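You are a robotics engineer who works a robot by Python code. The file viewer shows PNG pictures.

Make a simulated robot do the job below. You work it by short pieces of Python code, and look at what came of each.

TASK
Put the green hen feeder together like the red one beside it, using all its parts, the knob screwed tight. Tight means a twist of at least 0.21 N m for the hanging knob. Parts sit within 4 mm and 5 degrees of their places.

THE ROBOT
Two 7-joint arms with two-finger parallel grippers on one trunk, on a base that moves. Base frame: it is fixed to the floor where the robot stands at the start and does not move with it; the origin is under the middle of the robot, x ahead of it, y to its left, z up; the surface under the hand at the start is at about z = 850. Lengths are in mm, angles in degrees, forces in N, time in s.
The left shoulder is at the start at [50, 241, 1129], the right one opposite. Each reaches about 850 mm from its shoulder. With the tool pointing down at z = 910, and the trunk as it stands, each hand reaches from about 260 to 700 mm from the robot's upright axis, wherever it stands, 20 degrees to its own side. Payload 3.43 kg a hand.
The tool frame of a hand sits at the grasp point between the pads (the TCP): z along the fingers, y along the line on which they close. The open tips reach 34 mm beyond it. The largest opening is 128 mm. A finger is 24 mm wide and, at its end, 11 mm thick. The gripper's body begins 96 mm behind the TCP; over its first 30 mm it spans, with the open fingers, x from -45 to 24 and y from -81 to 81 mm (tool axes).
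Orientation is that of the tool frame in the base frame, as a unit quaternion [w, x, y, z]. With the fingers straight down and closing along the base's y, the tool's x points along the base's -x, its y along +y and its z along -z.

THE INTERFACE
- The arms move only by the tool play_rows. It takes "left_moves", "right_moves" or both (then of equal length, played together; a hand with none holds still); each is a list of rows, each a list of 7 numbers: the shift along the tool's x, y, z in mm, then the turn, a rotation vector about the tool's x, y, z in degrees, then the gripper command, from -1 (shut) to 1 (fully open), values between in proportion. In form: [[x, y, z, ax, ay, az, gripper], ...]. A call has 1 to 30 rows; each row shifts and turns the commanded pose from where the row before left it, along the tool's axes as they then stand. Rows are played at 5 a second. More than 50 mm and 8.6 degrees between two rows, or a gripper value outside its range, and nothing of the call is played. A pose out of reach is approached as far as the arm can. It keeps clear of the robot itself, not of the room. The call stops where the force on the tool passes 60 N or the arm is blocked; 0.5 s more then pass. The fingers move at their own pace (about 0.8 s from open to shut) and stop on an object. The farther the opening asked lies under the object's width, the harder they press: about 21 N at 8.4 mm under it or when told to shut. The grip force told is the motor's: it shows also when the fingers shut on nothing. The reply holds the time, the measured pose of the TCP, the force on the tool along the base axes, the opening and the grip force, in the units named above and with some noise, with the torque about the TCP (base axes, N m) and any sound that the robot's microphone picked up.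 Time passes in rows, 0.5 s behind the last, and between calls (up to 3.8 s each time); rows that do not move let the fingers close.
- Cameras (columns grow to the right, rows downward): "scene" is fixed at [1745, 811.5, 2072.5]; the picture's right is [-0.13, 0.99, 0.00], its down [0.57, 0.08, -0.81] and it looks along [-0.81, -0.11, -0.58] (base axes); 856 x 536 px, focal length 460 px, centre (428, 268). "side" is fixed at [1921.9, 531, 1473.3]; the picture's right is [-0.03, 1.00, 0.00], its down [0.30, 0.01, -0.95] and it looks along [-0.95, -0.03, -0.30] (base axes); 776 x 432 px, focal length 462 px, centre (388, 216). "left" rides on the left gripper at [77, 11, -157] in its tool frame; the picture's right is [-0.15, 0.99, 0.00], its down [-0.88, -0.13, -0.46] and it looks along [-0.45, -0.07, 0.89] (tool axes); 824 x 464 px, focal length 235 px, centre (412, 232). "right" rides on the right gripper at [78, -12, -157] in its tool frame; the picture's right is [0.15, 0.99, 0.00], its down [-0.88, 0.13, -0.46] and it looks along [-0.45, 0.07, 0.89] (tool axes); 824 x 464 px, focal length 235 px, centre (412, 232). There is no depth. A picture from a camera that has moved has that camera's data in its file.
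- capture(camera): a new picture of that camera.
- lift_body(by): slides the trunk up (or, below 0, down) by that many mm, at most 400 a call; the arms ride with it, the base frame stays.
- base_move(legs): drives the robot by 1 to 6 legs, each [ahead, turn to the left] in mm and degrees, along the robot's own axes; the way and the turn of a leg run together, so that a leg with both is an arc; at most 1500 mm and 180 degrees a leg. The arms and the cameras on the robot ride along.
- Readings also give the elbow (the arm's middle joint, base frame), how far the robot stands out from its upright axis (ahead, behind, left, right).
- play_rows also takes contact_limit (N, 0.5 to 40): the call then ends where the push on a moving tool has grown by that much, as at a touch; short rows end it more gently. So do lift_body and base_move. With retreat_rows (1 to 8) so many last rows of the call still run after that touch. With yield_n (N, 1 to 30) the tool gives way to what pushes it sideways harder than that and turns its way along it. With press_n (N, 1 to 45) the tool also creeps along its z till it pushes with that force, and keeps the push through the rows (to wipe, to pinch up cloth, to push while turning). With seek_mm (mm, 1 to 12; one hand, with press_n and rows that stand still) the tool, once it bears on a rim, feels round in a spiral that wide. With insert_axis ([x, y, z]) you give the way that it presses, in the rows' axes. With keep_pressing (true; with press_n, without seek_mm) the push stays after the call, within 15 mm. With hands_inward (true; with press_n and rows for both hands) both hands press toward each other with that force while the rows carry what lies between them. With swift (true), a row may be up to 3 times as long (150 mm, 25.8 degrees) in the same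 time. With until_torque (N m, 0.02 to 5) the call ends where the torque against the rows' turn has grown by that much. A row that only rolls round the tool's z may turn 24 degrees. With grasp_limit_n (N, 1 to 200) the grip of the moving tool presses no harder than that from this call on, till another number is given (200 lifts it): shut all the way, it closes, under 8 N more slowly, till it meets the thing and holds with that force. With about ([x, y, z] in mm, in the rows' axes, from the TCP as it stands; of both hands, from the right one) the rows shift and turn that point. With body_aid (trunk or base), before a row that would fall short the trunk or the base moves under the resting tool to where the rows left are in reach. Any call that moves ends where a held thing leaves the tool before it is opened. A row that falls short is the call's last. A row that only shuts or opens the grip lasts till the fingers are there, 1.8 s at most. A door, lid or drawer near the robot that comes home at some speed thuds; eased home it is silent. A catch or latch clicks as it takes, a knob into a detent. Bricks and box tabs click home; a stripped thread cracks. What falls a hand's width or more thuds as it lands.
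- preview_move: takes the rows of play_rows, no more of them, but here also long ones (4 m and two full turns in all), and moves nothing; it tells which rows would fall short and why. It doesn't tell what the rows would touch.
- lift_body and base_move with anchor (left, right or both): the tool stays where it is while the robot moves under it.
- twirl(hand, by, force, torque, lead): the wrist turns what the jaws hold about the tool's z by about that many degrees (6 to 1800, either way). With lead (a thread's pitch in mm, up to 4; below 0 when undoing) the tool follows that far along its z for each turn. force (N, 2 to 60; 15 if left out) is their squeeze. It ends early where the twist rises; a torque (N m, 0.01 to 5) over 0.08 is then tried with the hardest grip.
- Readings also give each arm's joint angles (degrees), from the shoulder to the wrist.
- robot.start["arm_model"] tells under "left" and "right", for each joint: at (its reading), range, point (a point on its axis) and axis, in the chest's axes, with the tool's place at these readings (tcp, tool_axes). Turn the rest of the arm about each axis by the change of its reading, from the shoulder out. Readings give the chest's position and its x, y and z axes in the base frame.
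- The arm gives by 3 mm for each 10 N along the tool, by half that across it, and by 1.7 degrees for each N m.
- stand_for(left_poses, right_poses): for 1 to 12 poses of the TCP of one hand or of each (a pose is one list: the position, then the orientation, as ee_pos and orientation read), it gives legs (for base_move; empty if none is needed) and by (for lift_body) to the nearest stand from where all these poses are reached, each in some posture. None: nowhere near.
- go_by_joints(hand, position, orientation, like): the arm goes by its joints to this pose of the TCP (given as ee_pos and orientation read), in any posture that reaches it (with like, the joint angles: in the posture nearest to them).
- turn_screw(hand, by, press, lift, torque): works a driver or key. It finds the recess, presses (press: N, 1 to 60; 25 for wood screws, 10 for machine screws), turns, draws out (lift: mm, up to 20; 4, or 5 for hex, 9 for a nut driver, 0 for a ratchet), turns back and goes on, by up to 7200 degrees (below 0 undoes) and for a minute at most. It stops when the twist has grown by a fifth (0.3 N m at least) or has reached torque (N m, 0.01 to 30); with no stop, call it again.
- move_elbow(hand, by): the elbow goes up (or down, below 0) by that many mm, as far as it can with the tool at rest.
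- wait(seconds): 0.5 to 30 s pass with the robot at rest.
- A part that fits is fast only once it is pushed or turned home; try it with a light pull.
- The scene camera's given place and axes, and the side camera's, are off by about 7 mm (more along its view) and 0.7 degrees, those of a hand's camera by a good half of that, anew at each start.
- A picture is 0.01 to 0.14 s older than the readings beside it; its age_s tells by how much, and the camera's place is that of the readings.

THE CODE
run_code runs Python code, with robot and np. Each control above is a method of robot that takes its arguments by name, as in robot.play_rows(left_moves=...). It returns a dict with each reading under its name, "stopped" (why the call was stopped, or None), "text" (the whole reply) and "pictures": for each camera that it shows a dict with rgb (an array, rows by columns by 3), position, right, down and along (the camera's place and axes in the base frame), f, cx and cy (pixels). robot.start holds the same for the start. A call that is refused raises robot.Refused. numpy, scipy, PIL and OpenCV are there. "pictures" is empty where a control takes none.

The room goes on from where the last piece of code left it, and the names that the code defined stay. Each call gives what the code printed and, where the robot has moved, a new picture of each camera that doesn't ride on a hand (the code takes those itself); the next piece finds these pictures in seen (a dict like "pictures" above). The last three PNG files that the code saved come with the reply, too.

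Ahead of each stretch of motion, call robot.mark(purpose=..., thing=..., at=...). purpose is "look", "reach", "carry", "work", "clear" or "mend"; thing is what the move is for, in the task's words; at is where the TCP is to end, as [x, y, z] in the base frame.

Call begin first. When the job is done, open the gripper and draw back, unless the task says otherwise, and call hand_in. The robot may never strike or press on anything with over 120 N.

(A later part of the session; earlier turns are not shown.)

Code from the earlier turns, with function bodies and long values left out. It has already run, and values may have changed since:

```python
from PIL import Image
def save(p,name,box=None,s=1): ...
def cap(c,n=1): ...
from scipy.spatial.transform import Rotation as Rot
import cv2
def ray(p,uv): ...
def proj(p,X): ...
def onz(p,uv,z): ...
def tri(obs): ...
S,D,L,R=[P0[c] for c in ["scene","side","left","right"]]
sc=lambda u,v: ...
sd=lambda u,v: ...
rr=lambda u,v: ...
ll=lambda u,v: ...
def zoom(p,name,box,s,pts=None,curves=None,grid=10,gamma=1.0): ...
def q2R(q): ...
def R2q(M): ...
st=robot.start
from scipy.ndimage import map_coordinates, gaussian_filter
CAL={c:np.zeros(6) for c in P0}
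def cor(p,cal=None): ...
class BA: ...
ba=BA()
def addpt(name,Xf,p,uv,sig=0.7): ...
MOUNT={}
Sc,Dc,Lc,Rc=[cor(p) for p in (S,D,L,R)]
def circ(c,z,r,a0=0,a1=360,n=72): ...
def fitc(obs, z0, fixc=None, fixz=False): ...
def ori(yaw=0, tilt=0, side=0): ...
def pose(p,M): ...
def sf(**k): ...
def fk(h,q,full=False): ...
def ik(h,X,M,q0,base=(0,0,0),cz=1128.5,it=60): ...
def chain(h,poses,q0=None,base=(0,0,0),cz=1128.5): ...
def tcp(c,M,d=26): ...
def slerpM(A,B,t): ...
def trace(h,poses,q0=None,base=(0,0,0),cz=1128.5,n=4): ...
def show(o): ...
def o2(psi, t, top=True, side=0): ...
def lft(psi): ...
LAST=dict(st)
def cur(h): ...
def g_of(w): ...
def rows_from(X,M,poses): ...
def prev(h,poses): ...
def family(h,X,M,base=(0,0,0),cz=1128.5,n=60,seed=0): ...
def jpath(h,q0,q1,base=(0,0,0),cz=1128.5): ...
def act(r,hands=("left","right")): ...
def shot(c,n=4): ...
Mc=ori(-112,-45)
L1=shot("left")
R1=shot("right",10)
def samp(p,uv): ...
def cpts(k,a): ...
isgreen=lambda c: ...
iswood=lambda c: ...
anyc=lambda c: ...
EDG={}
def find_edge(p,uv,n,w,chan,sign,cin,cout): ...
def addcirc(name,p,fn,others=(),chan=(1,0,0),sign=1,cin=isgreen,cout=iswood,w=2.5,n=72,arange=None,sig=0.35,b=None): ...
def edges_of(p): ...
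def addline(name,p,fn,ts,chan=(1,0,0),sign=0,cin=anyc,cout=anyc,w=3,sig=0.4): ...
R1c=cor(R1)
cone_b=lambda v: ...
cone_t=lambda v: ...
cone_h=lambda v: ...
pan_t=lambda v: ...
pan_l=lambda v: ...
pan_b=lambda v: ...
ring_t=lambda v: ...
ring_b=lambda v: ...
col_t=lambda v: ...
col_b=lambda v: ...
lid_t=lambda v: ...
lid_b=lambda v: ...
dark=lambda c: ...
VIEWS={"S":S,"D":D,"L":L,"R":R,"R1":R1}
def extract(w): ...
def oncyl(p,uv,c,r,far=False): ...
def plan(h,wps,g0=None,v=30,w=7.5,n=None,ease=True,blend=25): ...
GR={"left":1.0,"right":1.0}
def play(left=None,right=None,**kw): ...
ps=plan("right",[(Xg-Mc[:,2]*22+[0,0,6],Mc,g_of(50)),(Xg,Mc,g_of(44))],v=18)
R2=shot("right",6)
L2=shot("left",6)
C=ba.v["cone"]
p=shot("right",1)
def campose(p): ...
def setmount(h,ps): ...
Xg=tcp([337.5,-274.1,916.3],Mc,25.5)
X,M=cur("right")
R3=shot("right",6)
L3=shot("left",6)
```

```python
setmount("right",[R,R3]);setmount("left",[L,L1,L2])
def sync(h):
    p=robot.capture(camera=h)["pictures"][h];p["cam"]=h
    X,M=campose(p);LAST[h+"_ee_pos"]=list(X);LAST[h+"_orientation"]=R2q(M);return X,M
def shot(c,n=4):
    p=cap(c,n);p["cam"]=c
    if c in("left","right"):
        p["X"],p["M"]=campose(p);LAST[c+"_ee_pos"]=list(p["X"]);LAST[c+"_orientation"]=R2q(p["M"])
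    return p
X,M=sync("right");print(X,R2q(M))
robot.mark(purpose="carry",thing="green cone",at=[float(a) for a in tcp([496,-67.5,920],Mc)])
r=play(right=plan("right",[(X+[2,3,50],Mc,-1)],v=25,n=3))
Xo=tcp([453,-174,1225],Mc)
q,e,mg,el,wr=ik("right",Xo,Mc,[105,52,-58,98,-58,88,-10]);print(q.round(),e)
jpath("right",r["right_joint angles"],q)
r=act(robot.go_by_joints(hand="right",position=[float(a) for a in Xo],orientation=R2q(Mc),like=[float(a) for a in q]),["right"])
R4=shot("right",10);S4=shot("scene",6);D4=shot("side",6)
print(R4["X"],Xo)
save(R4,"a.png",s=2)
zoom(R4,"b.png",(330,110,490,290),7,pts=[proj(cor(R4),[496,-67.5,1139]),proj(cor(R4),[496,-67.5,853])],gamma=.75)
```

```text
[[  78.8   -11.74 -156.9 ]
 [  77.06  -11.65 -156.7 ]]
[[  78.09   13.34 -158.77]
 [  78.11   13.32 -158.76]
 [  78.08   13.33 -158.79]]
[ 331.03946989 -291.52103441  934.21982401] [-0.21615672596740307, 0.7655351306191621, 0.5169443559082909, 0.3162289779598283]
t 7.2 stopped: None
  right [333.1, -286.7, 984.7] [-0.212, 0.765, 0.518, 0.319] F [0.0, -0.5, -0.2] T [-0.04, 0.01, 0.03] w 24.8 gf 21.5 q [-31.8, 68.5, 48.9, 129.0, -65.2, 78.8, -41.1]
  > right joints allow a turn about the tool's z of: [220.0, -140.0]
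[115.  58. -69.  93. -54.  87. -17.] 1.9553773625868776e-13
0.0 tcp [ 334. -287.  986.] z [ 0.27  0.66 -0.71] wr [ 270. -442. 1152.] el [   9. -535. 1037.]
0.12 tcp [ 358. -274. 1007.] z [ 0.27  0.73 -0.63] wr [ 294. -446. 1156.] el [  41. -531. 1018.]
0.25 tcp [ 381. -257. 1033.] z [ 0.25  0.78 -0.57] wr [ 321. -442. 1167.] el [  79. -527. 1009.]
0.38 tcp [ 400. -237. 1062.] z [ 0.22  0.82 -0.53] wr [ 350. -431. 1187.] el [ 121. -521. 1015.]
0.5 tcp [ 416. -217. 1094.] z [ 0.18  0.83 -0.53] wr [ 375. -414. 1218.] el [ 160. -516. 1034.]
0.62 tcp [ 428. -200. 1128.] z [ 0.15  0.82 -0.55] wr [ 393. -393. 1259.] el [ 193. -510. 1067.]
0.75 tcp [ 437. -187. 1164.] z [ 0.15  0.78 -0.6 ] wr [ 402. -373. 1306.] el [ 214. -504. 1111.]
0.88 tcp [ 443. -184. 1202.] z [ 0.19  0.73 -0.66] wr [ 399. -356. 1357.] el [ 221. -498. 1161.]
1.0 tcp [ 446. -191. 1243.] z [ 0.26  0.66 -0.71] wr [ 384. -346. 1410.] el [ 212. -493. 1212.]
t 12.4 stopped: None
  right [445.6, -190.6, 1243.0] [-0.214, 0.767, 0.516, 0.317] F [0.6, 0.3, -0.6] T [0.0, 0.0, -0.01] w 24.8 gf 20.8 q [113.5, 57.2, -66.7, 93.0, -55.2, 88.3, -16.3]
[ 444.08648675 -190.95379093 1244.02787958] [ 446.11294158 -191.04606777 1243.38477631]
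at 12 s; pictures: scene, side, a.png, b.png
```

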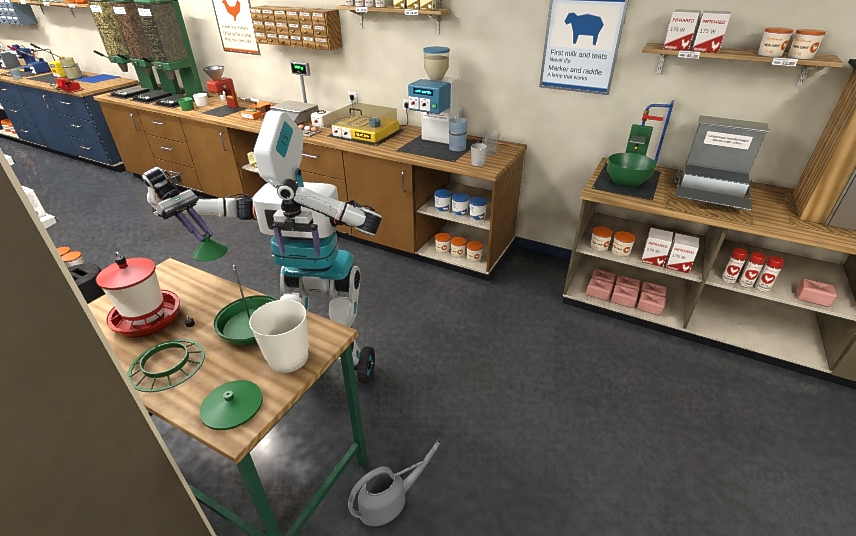

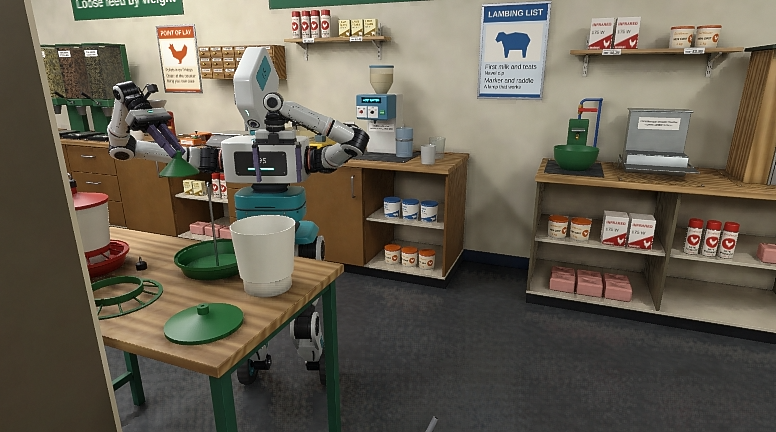

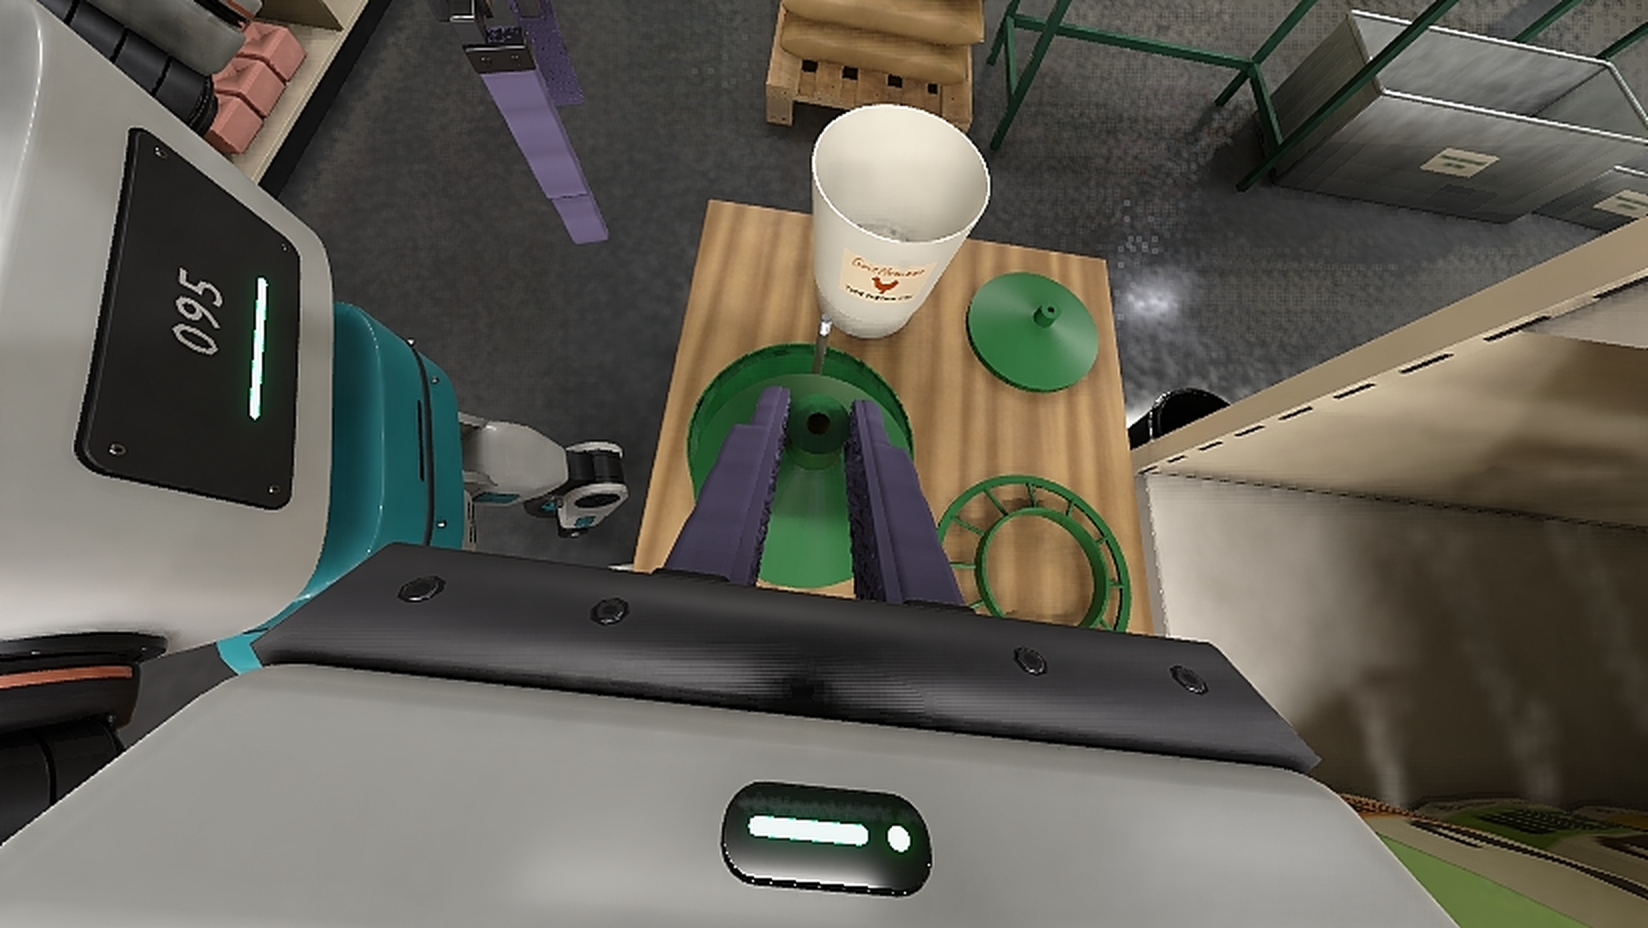

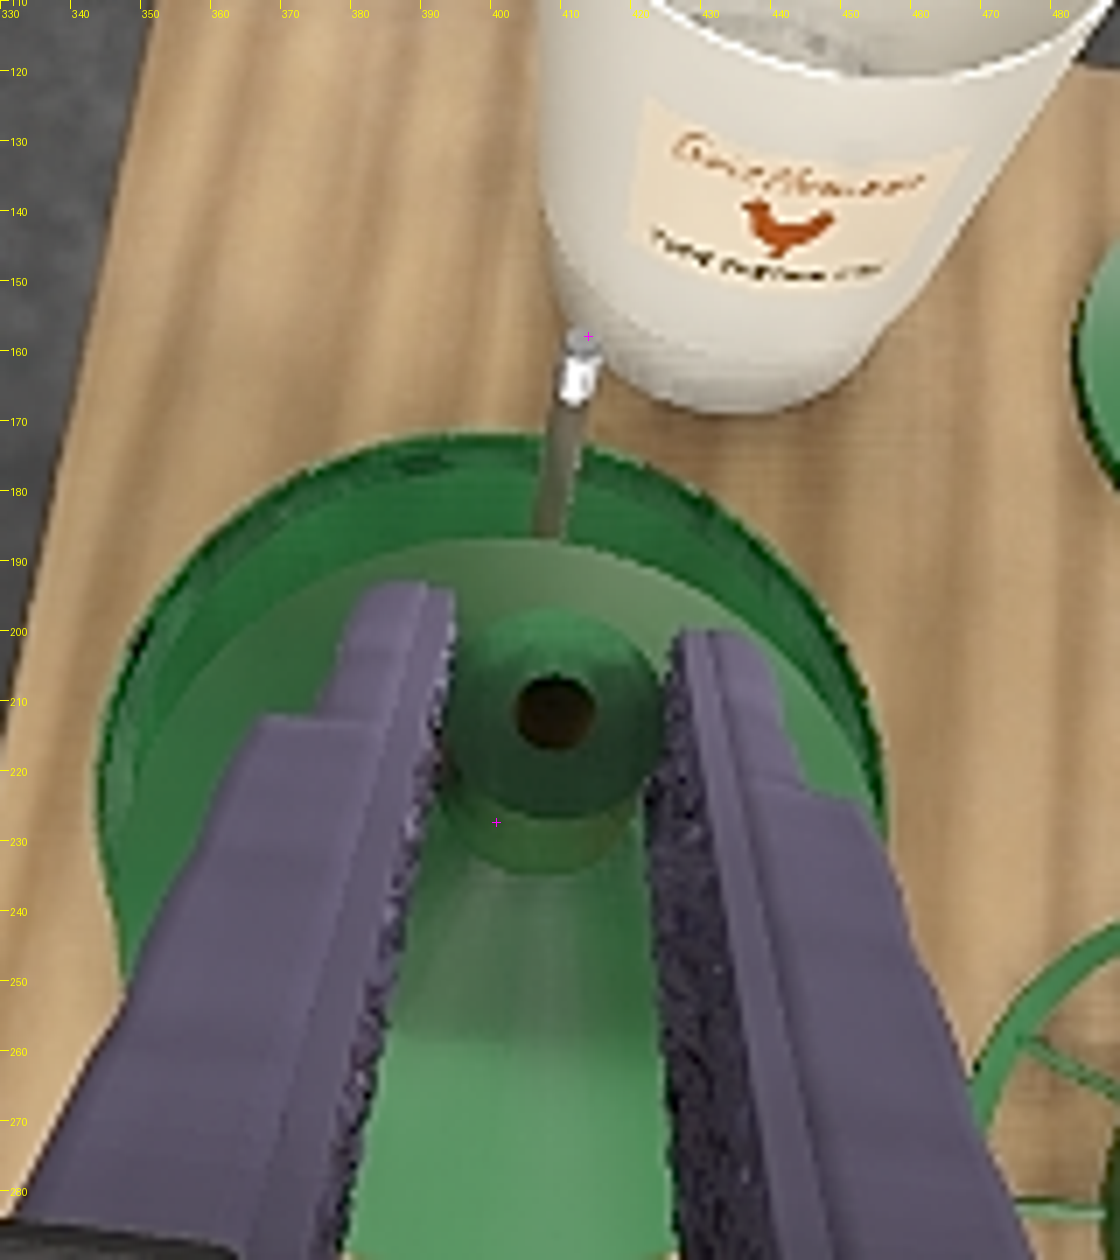

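```python
def rod_center(p,v0,v1,guess):
    out=[]
    for v in range(v0,v1):
        u=guess(v+.5);us=np.arange(-6,6.01,.25)+u
        pr=samp(p,np.stack([us,np.full(len(us),v+.5)],1));g=np.linalg.norm(pr[4:]-pr[:-4],axis=1);uu=us[2:-2]
        l=uu[uu<u][g[uu<u].argmax()];r_=uu[uu>u][g[uu>u].argmax()];out.append(((l+r_)/2,v+.5,r_-l))
    return np.array(out)
addpt("rodtopR4",lambda v:v["rodtop"],R4,(413.25,158.6),0.35)
ba.add("rodvert",lambda v,C:np.r_[(v["rodtop"][:2]-v["pan"][:2])/0.4,(v["rodbot"][:2]-v["pan"][:2])/0.2,(v["rodbot"][2]-v["zt"][0]-3)/1.5])
def addrod(name,p,v0,v1):
    c=cor(p);A=proj(c,ba.v["rodbot"]);B_=proj(c,np.r_[ba.v["rodbot"][:2],1000.]) 
    o=rod_center(p,v0,v1,lambda v:A[0]+(B_[0]-A[0])*(v-A[1])/(B_[1]-A[1]))
    k=np.polyfit(o[:,1],o[:,0],1);print(name,"width px",o[:,2].mean().round(2),"rms",(np.polyval(k,o[:,1])-o[:,0]).std().round(2))
    vs=np.array([v0+2,v1-2.]);us=np.polyval(k,vs)
    def f(v,C):
        c=C(p);A=proj(c,v["rodbot"]);B_=proj(c,v["rodbot"]+(v["rodtop"]-v["rodbot"])*.5)
        return (A[0]+(B_[0]-A[0])*(vs-A[1])/(B_[1]-A[1])-us)/0.25
    ba.add(name,f)
addrod("rodR4",R4,172,186);addrod("rodR1",R1,20,88);addrod("rodR",R,258,300);addrod("rodR2",R2,5,60) if False else None
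addpt("lidR4",lambda v:v["lid"],R4,(1051/2,310.5/2),0.6)
VIEWS["R4"]=R4;VIEWS["R2"]=R2
ba.var("panl",[127.5],[3]);pan_l=lambda v:(v["pan"][0],v["pan"][1],v["pan"][2]-v["pan"][4],v["panl"][0])
for w in (2.5,2):
    extract(w)
    ba.terms=[t for t in ba.terms if t[0] not in("cbR4",)]
    addcirc("ctR2",R2,cone_t,chan=(0,1,0),sign=-1,cout=isgreen,w=2,n=24);addcirc("chR2",R2,cone_h,chan=(0,1,0),sign=1,cin=anyc,cout=isgreen,w=2,n=16)
    ba.solve(w==2)
zoom(R4,"a.png",(330,40,580,320),5,curves=edges_of(R4),pts=[proj(cor(R4),ba.v["rodtop"]),proj(cor(R4),ba.v["lid"])],gamma=.8)
zoom(R2,"b.png",(330,0,780,300),3.5,curves=edges_of(R2),gamma=.8)
```

```text
rodR4 width px 5.55 rms 0.31
rodR1 width px 5.69 rms 0.37
rodR width px 4.29 rms 0.21
scene [ 3.07  1.67 -1.51  0.47 -0.45  0.26] +- [3.02 3.63 3.23 0.1  0.1  0.1 ]
side [6.06 2.84 8.87 0.11 0.31 0.16] +- [2.57 2.59 3.19 0.09 0.09 0.1 ]
left [ 0.88 -3.25  3.63  0.18  0.16  0.05] +- [0.73 0.74 1.14 0.09 0.11 0.07]
right [ 3.62  1.38  7.04  0.11 -0.1  -0.7 ] +- [0.32 0.26 0.91 0.03 0.04 0.05]
tipw [65.51 35.79 11.86] +- [0.52 1.03 0.32]
cone [ 337.57 -274.01  920.96] +- [0.34 0.27 0.83]
rodtop [ 495.22  -67.12 1138.37] +- [0.42 0.42 1.1 ]
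lid [866.26  38.67 901.78] +- [0.61 0.59 1.06]
rodbot [495.27 -67.09 851.74] +- [0.41 0.33 1.12]
c1 [464.82 352.   846.31] +- [1.96 1.83 2.2 ]
c2 [1036.3   135.72  838.49] +- [5.76 3.74 5.72]
zt [847.8] +- [0.84]
coneb [60.27  2.18] +- [0.12 0.48]
hub [13.02  4.55] +- [0.08 0.08]
pan [495.25 -67.1  900.02 128.23  10.43] +- [0.37 0.28 0.8  0.24 0.79]
ring [ 729.15 -278.51  125.55    4.78   80.     32.     10.  ] +- [0.5  0.41 0.19 0.38 9.   9.   5.  ]
lidb [96.55 10.53] +- [0.24 0.45]
panl [129.47] +- [0.24]
tipleft0:0.5 tipleft1:0.4 tipleft2:0.2 tipleft3:0.3 tipright0:0.6 tipright1:0.9 tipright2:0.8 tipright3:0.8 fs0:0.6 fd0:0.5 fs1:0.6 fd1:0.4 fs2:0.4 fd2:0.2 fs3:0.5 fd3:0.1 coneright:0.5 coneleft:0.6 coneside:1.0 conescene:0.5 rodtopside:0.5 rodtopscene:0.3 rodbotside:0.1 rodbotright:0.6 lidside:0.3 lidscene:0.5 c1side:0.1 c1scene:0.3 c1right:0.8 c1left:0.6 c2side:0.0 c2scene:0.1 coneR1:1.4 rodbotR1:0.5 lidR1:0.8 rodtopR4:0.3 rodvert:0.3 rodR4:0.2 rodR1:0.4 rodR:0.3 lidR4:0.4 cbS:0.3 ptS:0.3 plS:1.0 rtS:1.2 rbS:0.4 ltS:0.2 lbS:0.4 cbD:0.8 ptD:0.6 rtD:0.3 rbD:0.2 ltD:0.6 lbD:0.3 cbL:0.2 ptL:0.2 plL:1.4 rbL:0.1 cbR:0.2 ptR:0.8 plR:1.0 rbR:0.6 cbR1:0.4 ptR1:0.8 plR1:0.8 rtR1:0.5 rbR1:0.6 ltR1:1.8 lbR1:0.9 ptR4:0.4 plR4:2.4 rtR4:0.4 rbR4:0.6 ltR4:0.7 lbR4:0.4 cbR2:0.3 ptR2:1.2 plR2:0.7 rtR2:0.5 rbR2:0.6 ltR2:1.7 lbR2:0.9 ctR:0.2 chR:0.4 ctR1:0.6 chR1:0.9 ctL:0.3 chL:0.8 ctR2:0.6 chR2:0.7
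at 12 s; pictures: a.png, b.png
```

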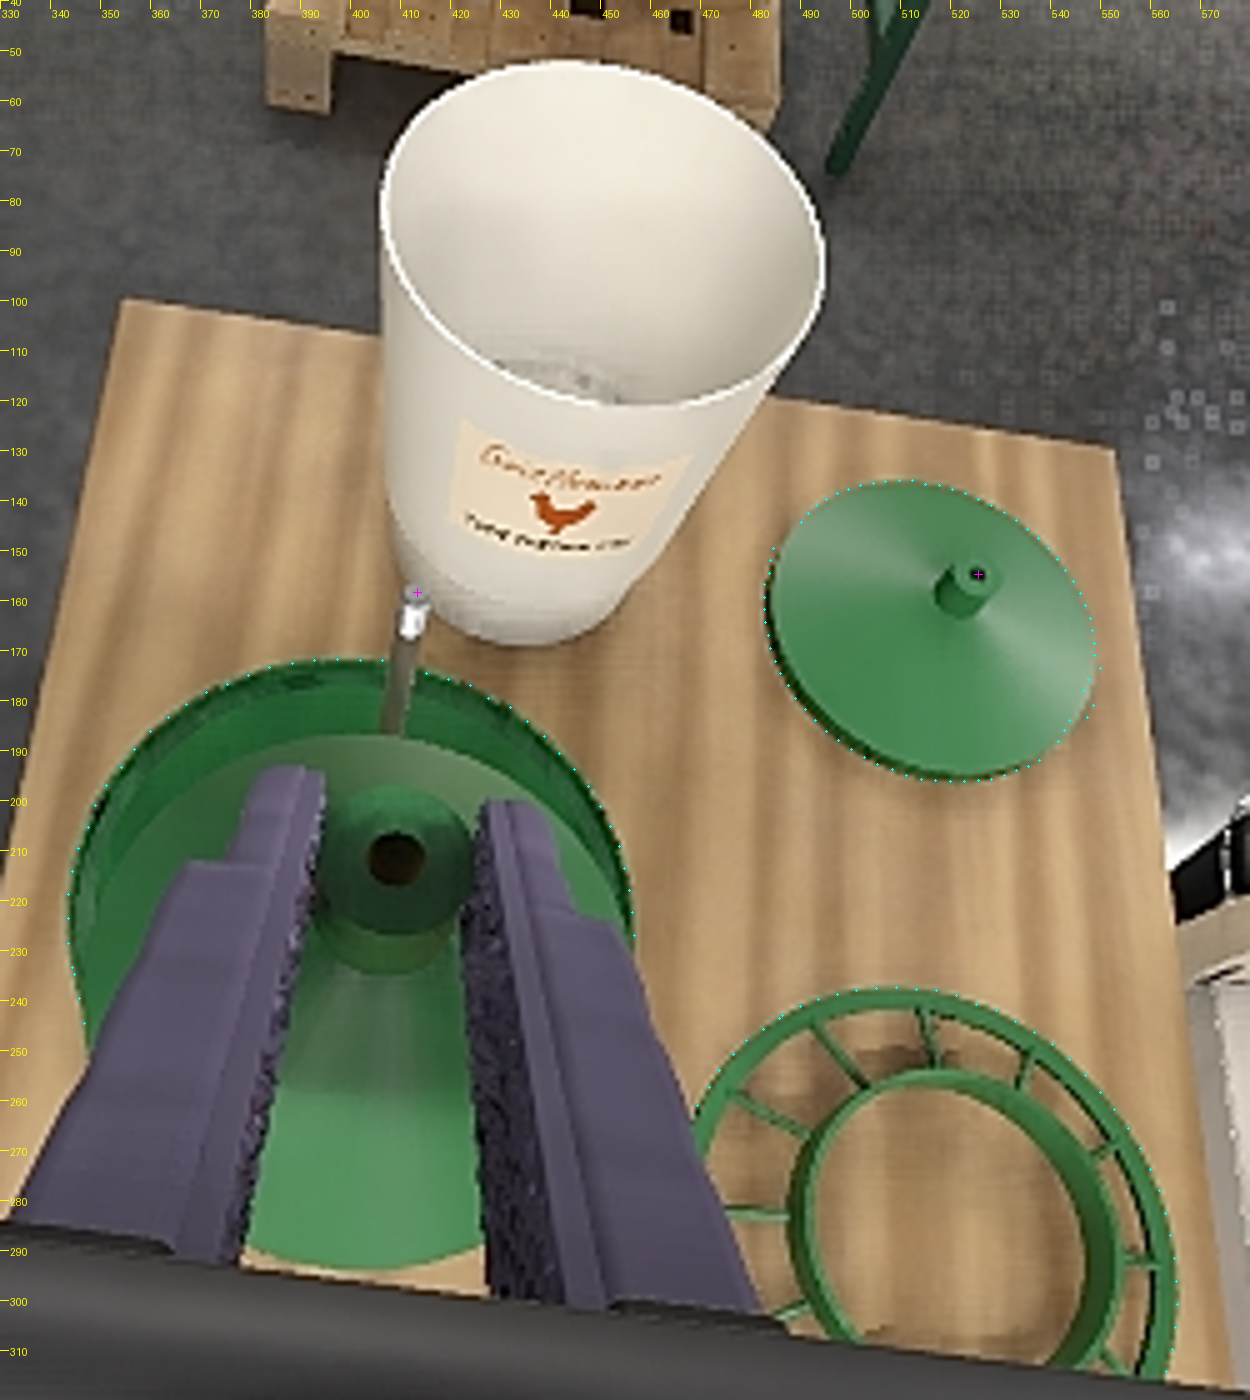

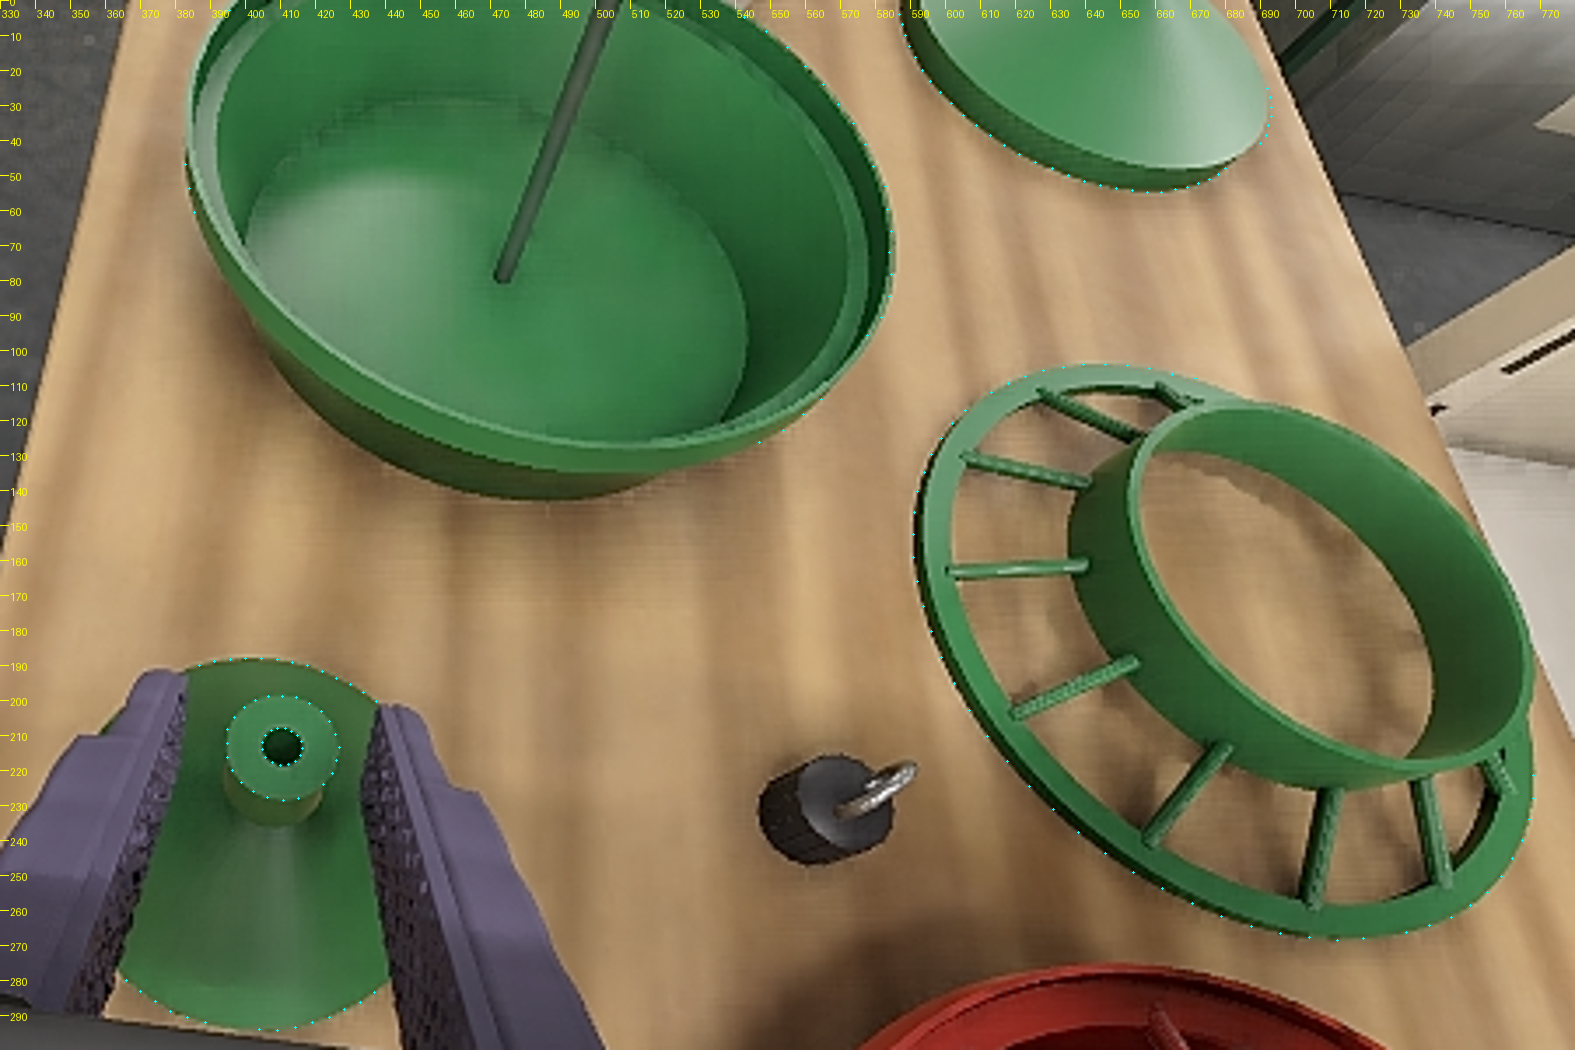

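```python
def holefit(p,guess,r=5.6):
    a=np.radians(np.arange(0,360,15));n=np.stack([np.cos(a),np.sin(a)],1);c=np.array(guess,float)
    for i in range(3):
        e,ok=find_edge(p,c+n*r,n,2,(0,1,0),1,anyc,anyc);c=np.array(cv2.fitEllipse(e[ok].astype(np.float32))[0])
    return c
h3=holefit(R3,(409.2,211.8));h4=holefit(R4,(409.2,211.8));print(h3,h4)
X3,M3=campose(R3);H3=onz(cor(R3),h3,ba.v["cone"][2]);hub_t=M3.T@(H3-X3);ax_t=M3.T@np.array([0,0,1.]);print(H3,hub_t,ax_t)
X,M=sync("right");print("hub now",X+M@hub_t,"axis",M@ax_t)
ROD=ba.v["rodtop"].copy()
Mi=M3.copy()
Xt=np.r_[ROD[:2],ROD[2]+72+10]-Mi@hub_t
r=play(right=plan("right",[(Xt+[-8,-20,3],Mi,-1),(Xt,Mi,-1)],v=28))
R5=shot("right",6);S5=shot("scene",10);D5=shot("side",10)
X,M=campose(R5);H=X+M@hub_t;print("hub",H,"axis",M@ax_t,"reading hub",np.array(r["right_ee_pos"])+M@hub_t)
ims=[]
for p in (S5,D5):
    c=cor(p);u=proj(c,ROD).round().astype(int)
    ims.append(zoom(p,None,(u[0]-35,u[1]-45,u[0]+30,u[1]+25),12,pts=[proj(c,ROD),proj(c,H)],curves=[proj(c,circ(H,H[2]-71,60.3,n=36))]))
def hcat(ims,name):
    im=Image.new("RGB",(sum(i.width for i in ims),max(i.height for i in ims)));x=0
    for i in ims: im.paste(i,(x,0));x+=i.width
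    im.save(name)
hcat(ims,"a.png");zoom(R5,"b.png",(330,110,490,290),6,gamma=.75)
```

```text
[409.19924927 212.01719666] [409.15988159 211.8568573 ]
[ 338.15275742 -274.49832544  920.95745411] [ 3.64963077  0.32161956 22.42406501] [ 0.70765078 -0.00400556 -0.70655101]
hub now [ 451.29458348 -173.9832111  1230.74990168] axis [-0.00451277  0.00282538  0.99998583]
t 13.9 stopped: None
  right [489.8, -83.9, 1233.9] [-0.216, 0.767, 0.515, 0.317] F [-0.8, -0.3, -0.8] T [-0.07, -0.01, 0.01] w 24.8 gf 21.2 q [111.8, 41.2, -69.7, 88.3, -62.5, 79.8, -10.0]
  > right joints allow a turn about the tool's z of: [220.0, -160.0]
hub [ 496.07342235  -66.42310054 1220.09211734] axis [ 0.00292619 -0.0022419   0.99999321] reading hub [ 496.88635613  -66.8525347  1220.65502287]
at 14 s; pictures: scene, side, a.png, b.png
```

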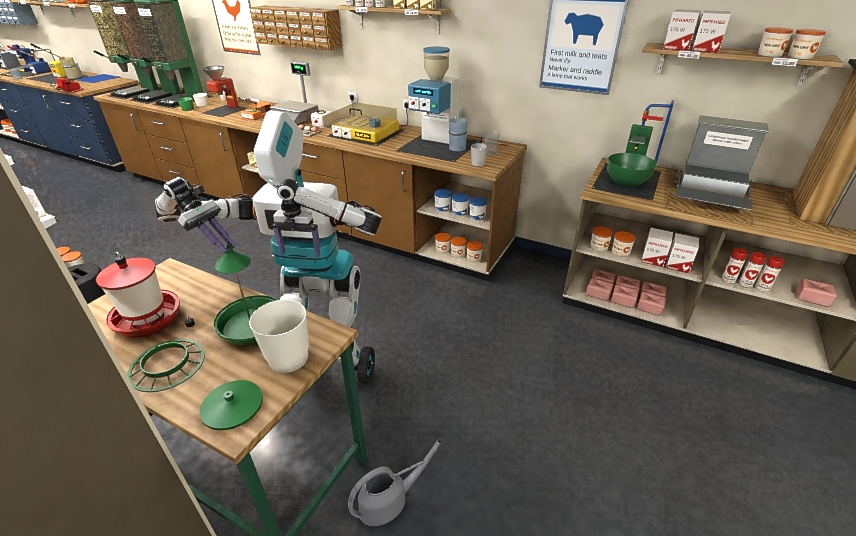

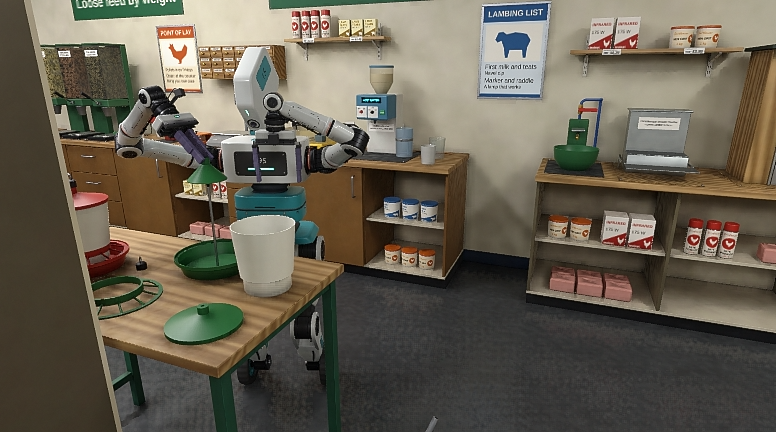

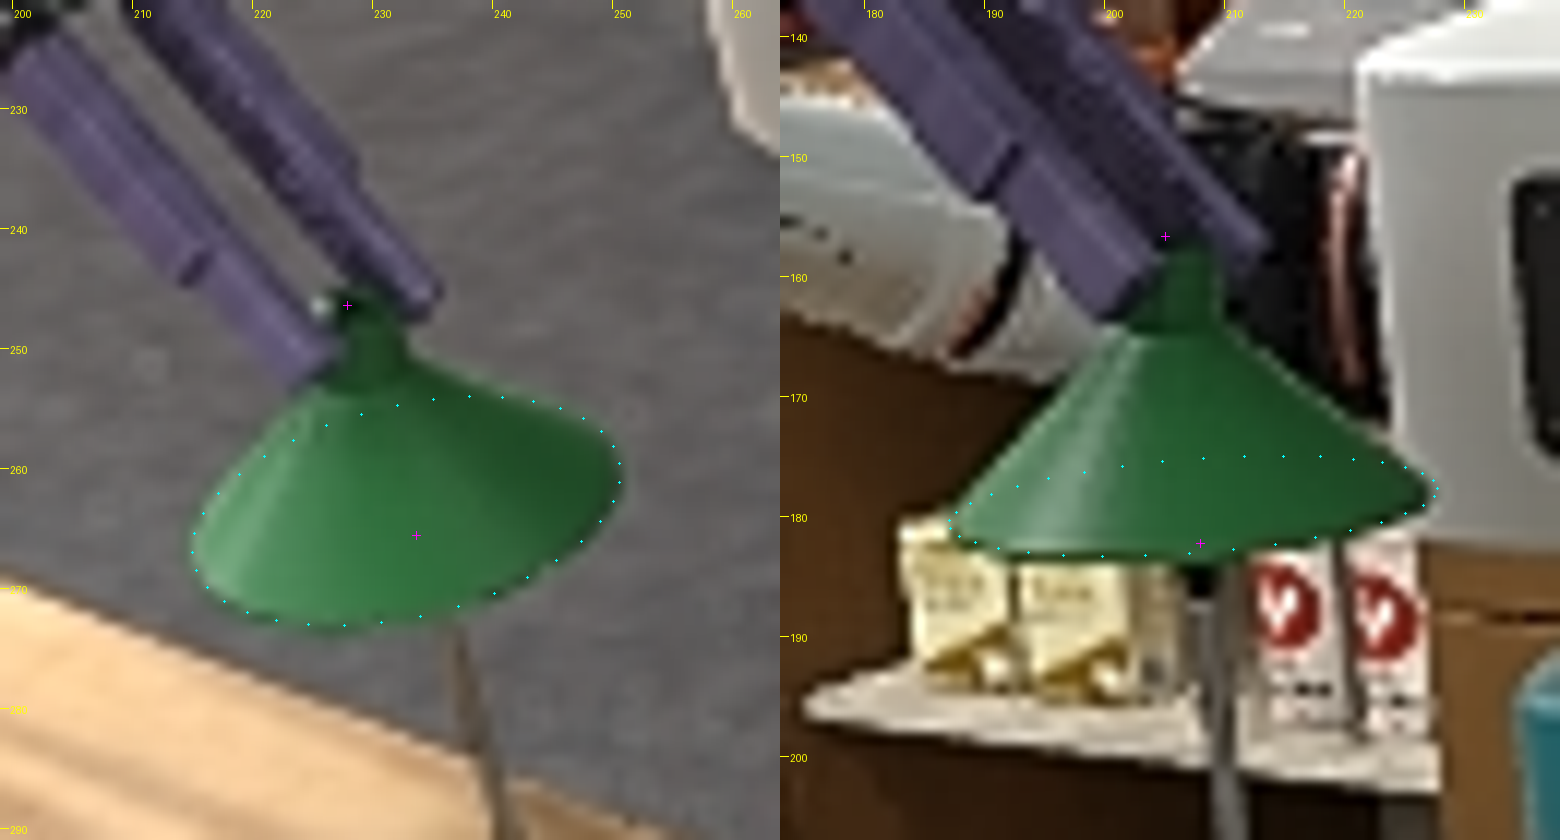

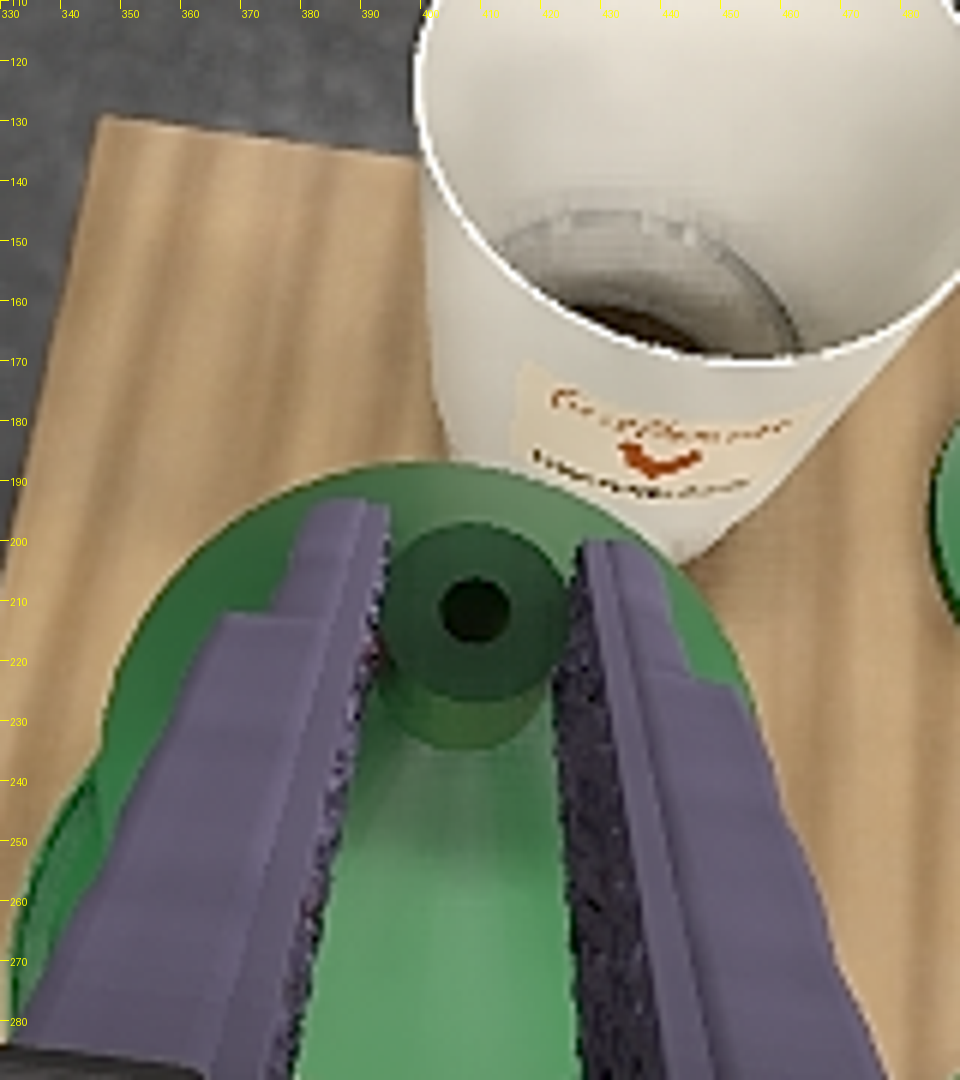

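```python
X,M=sync("right")
Xa=np.r_[ROD[:2],1200]-Mi@hub_t;Xb=np.r_[ROD[:2],1122]-Mi@hub_t
ps=[(Xa+(Xb-Xa)*u,Mi,-1) for u in np.linspace(0,1,6)]
r=play(right=ps,contact_limit=3)
R6=shot("right",6);X,M=campose(R6);H=X+M@hub_t;print("hub",H,"axis",M@ax_t)
zoom(R6,"b.png",(330,110,490,290),6,gamma=.75)
```

```text
t 18.1 stopped: None
  right [489.7, -85.2, 1135.4] [-0.214, 0.766, 0.517, 0.315] F [0.5, 0.1, 0.6] T [-0.01, -0.01, 0.01] w 24.8 gf 21.0 q [102.0, 48.4, -73.3, 101.8, -68.0, 69.0, -10.2]
  > right joints allow a turn about the tool's z of: [190.0, -160.0]
hub [ 495.68032994  -67.78823819 1124.07970327] axis [3.84995228e-04 4.08580914e-03 9.99991579e-01]
at 18 s; pictures: scene, side, b.png
```

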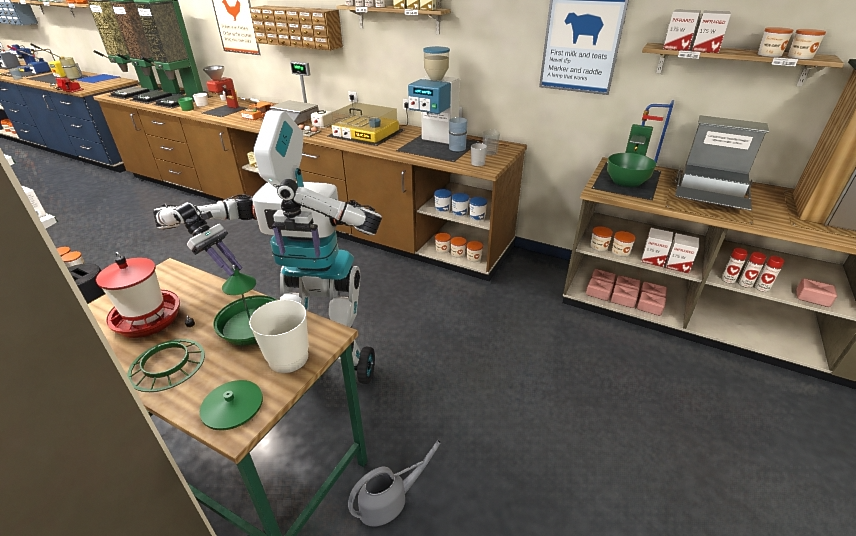

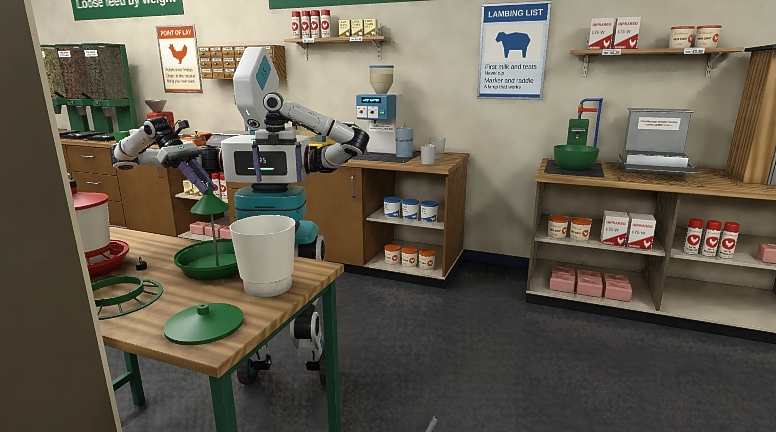

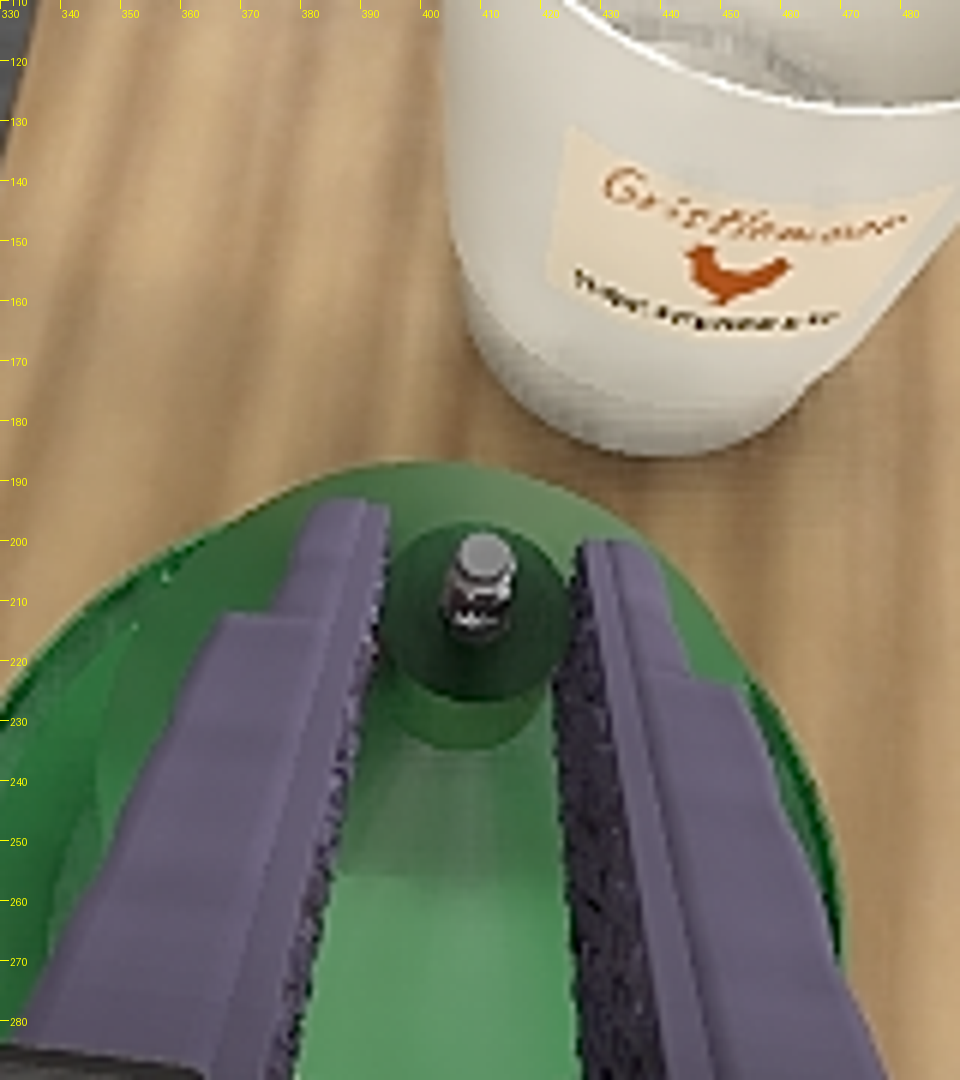

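```python
X,M=sync("right")
Xb=np.r_[ROD[0],ROD[1]+0.2,919.5]-Mi@hub_t
ps=[(X+(Xb-X)*u,Mi,-1) for u in list(np.linspace(0,.94,9)[1:])+[.96,.98,1.0]]
r=play(right=ps,contact_limit=4)
R7=shot("right",6);L7=shot("left",6);X,M=campose(R7);H=X+M@hub_t;print("hub",H,"axis",M@ax_t)
save(R7,"a.png",s=2);zoom(L7,"b.png",(230,160,420,320),6,gamma=.75)
```

```text
t 27.0 stopped: stopped in row 11 (right hand): the force on the tool changed by as much as was asked; the commanded pose now lies on the row's line, as far along as the tool got
  right [487.8, -83.3, 938.0] [-0.217, 0.766, 0.515, 0.318] F [0.1, -0.8, 0.2] T [0.04, -0.06, -0.01] w 24.8 gf 21.2 q [81.7, 54.0, -84.6, 111.2, -83.8, 46.3, -15.4]
  > right joints allow a turn about the tool's z of: [190.0, -150.0]
  > stopped in row 11 (right hand): the force on the tool changed by as much as was asked; the commanded pose now lies on the row's line, as far along as the tool got
hub [494.26940765 -66.8060249  923.26565883] axis [-6.26548665e-04 -5.88652635e-03  9.99982478e-01]
at 27 s; pictures: scene, side, a.png, b.png
```

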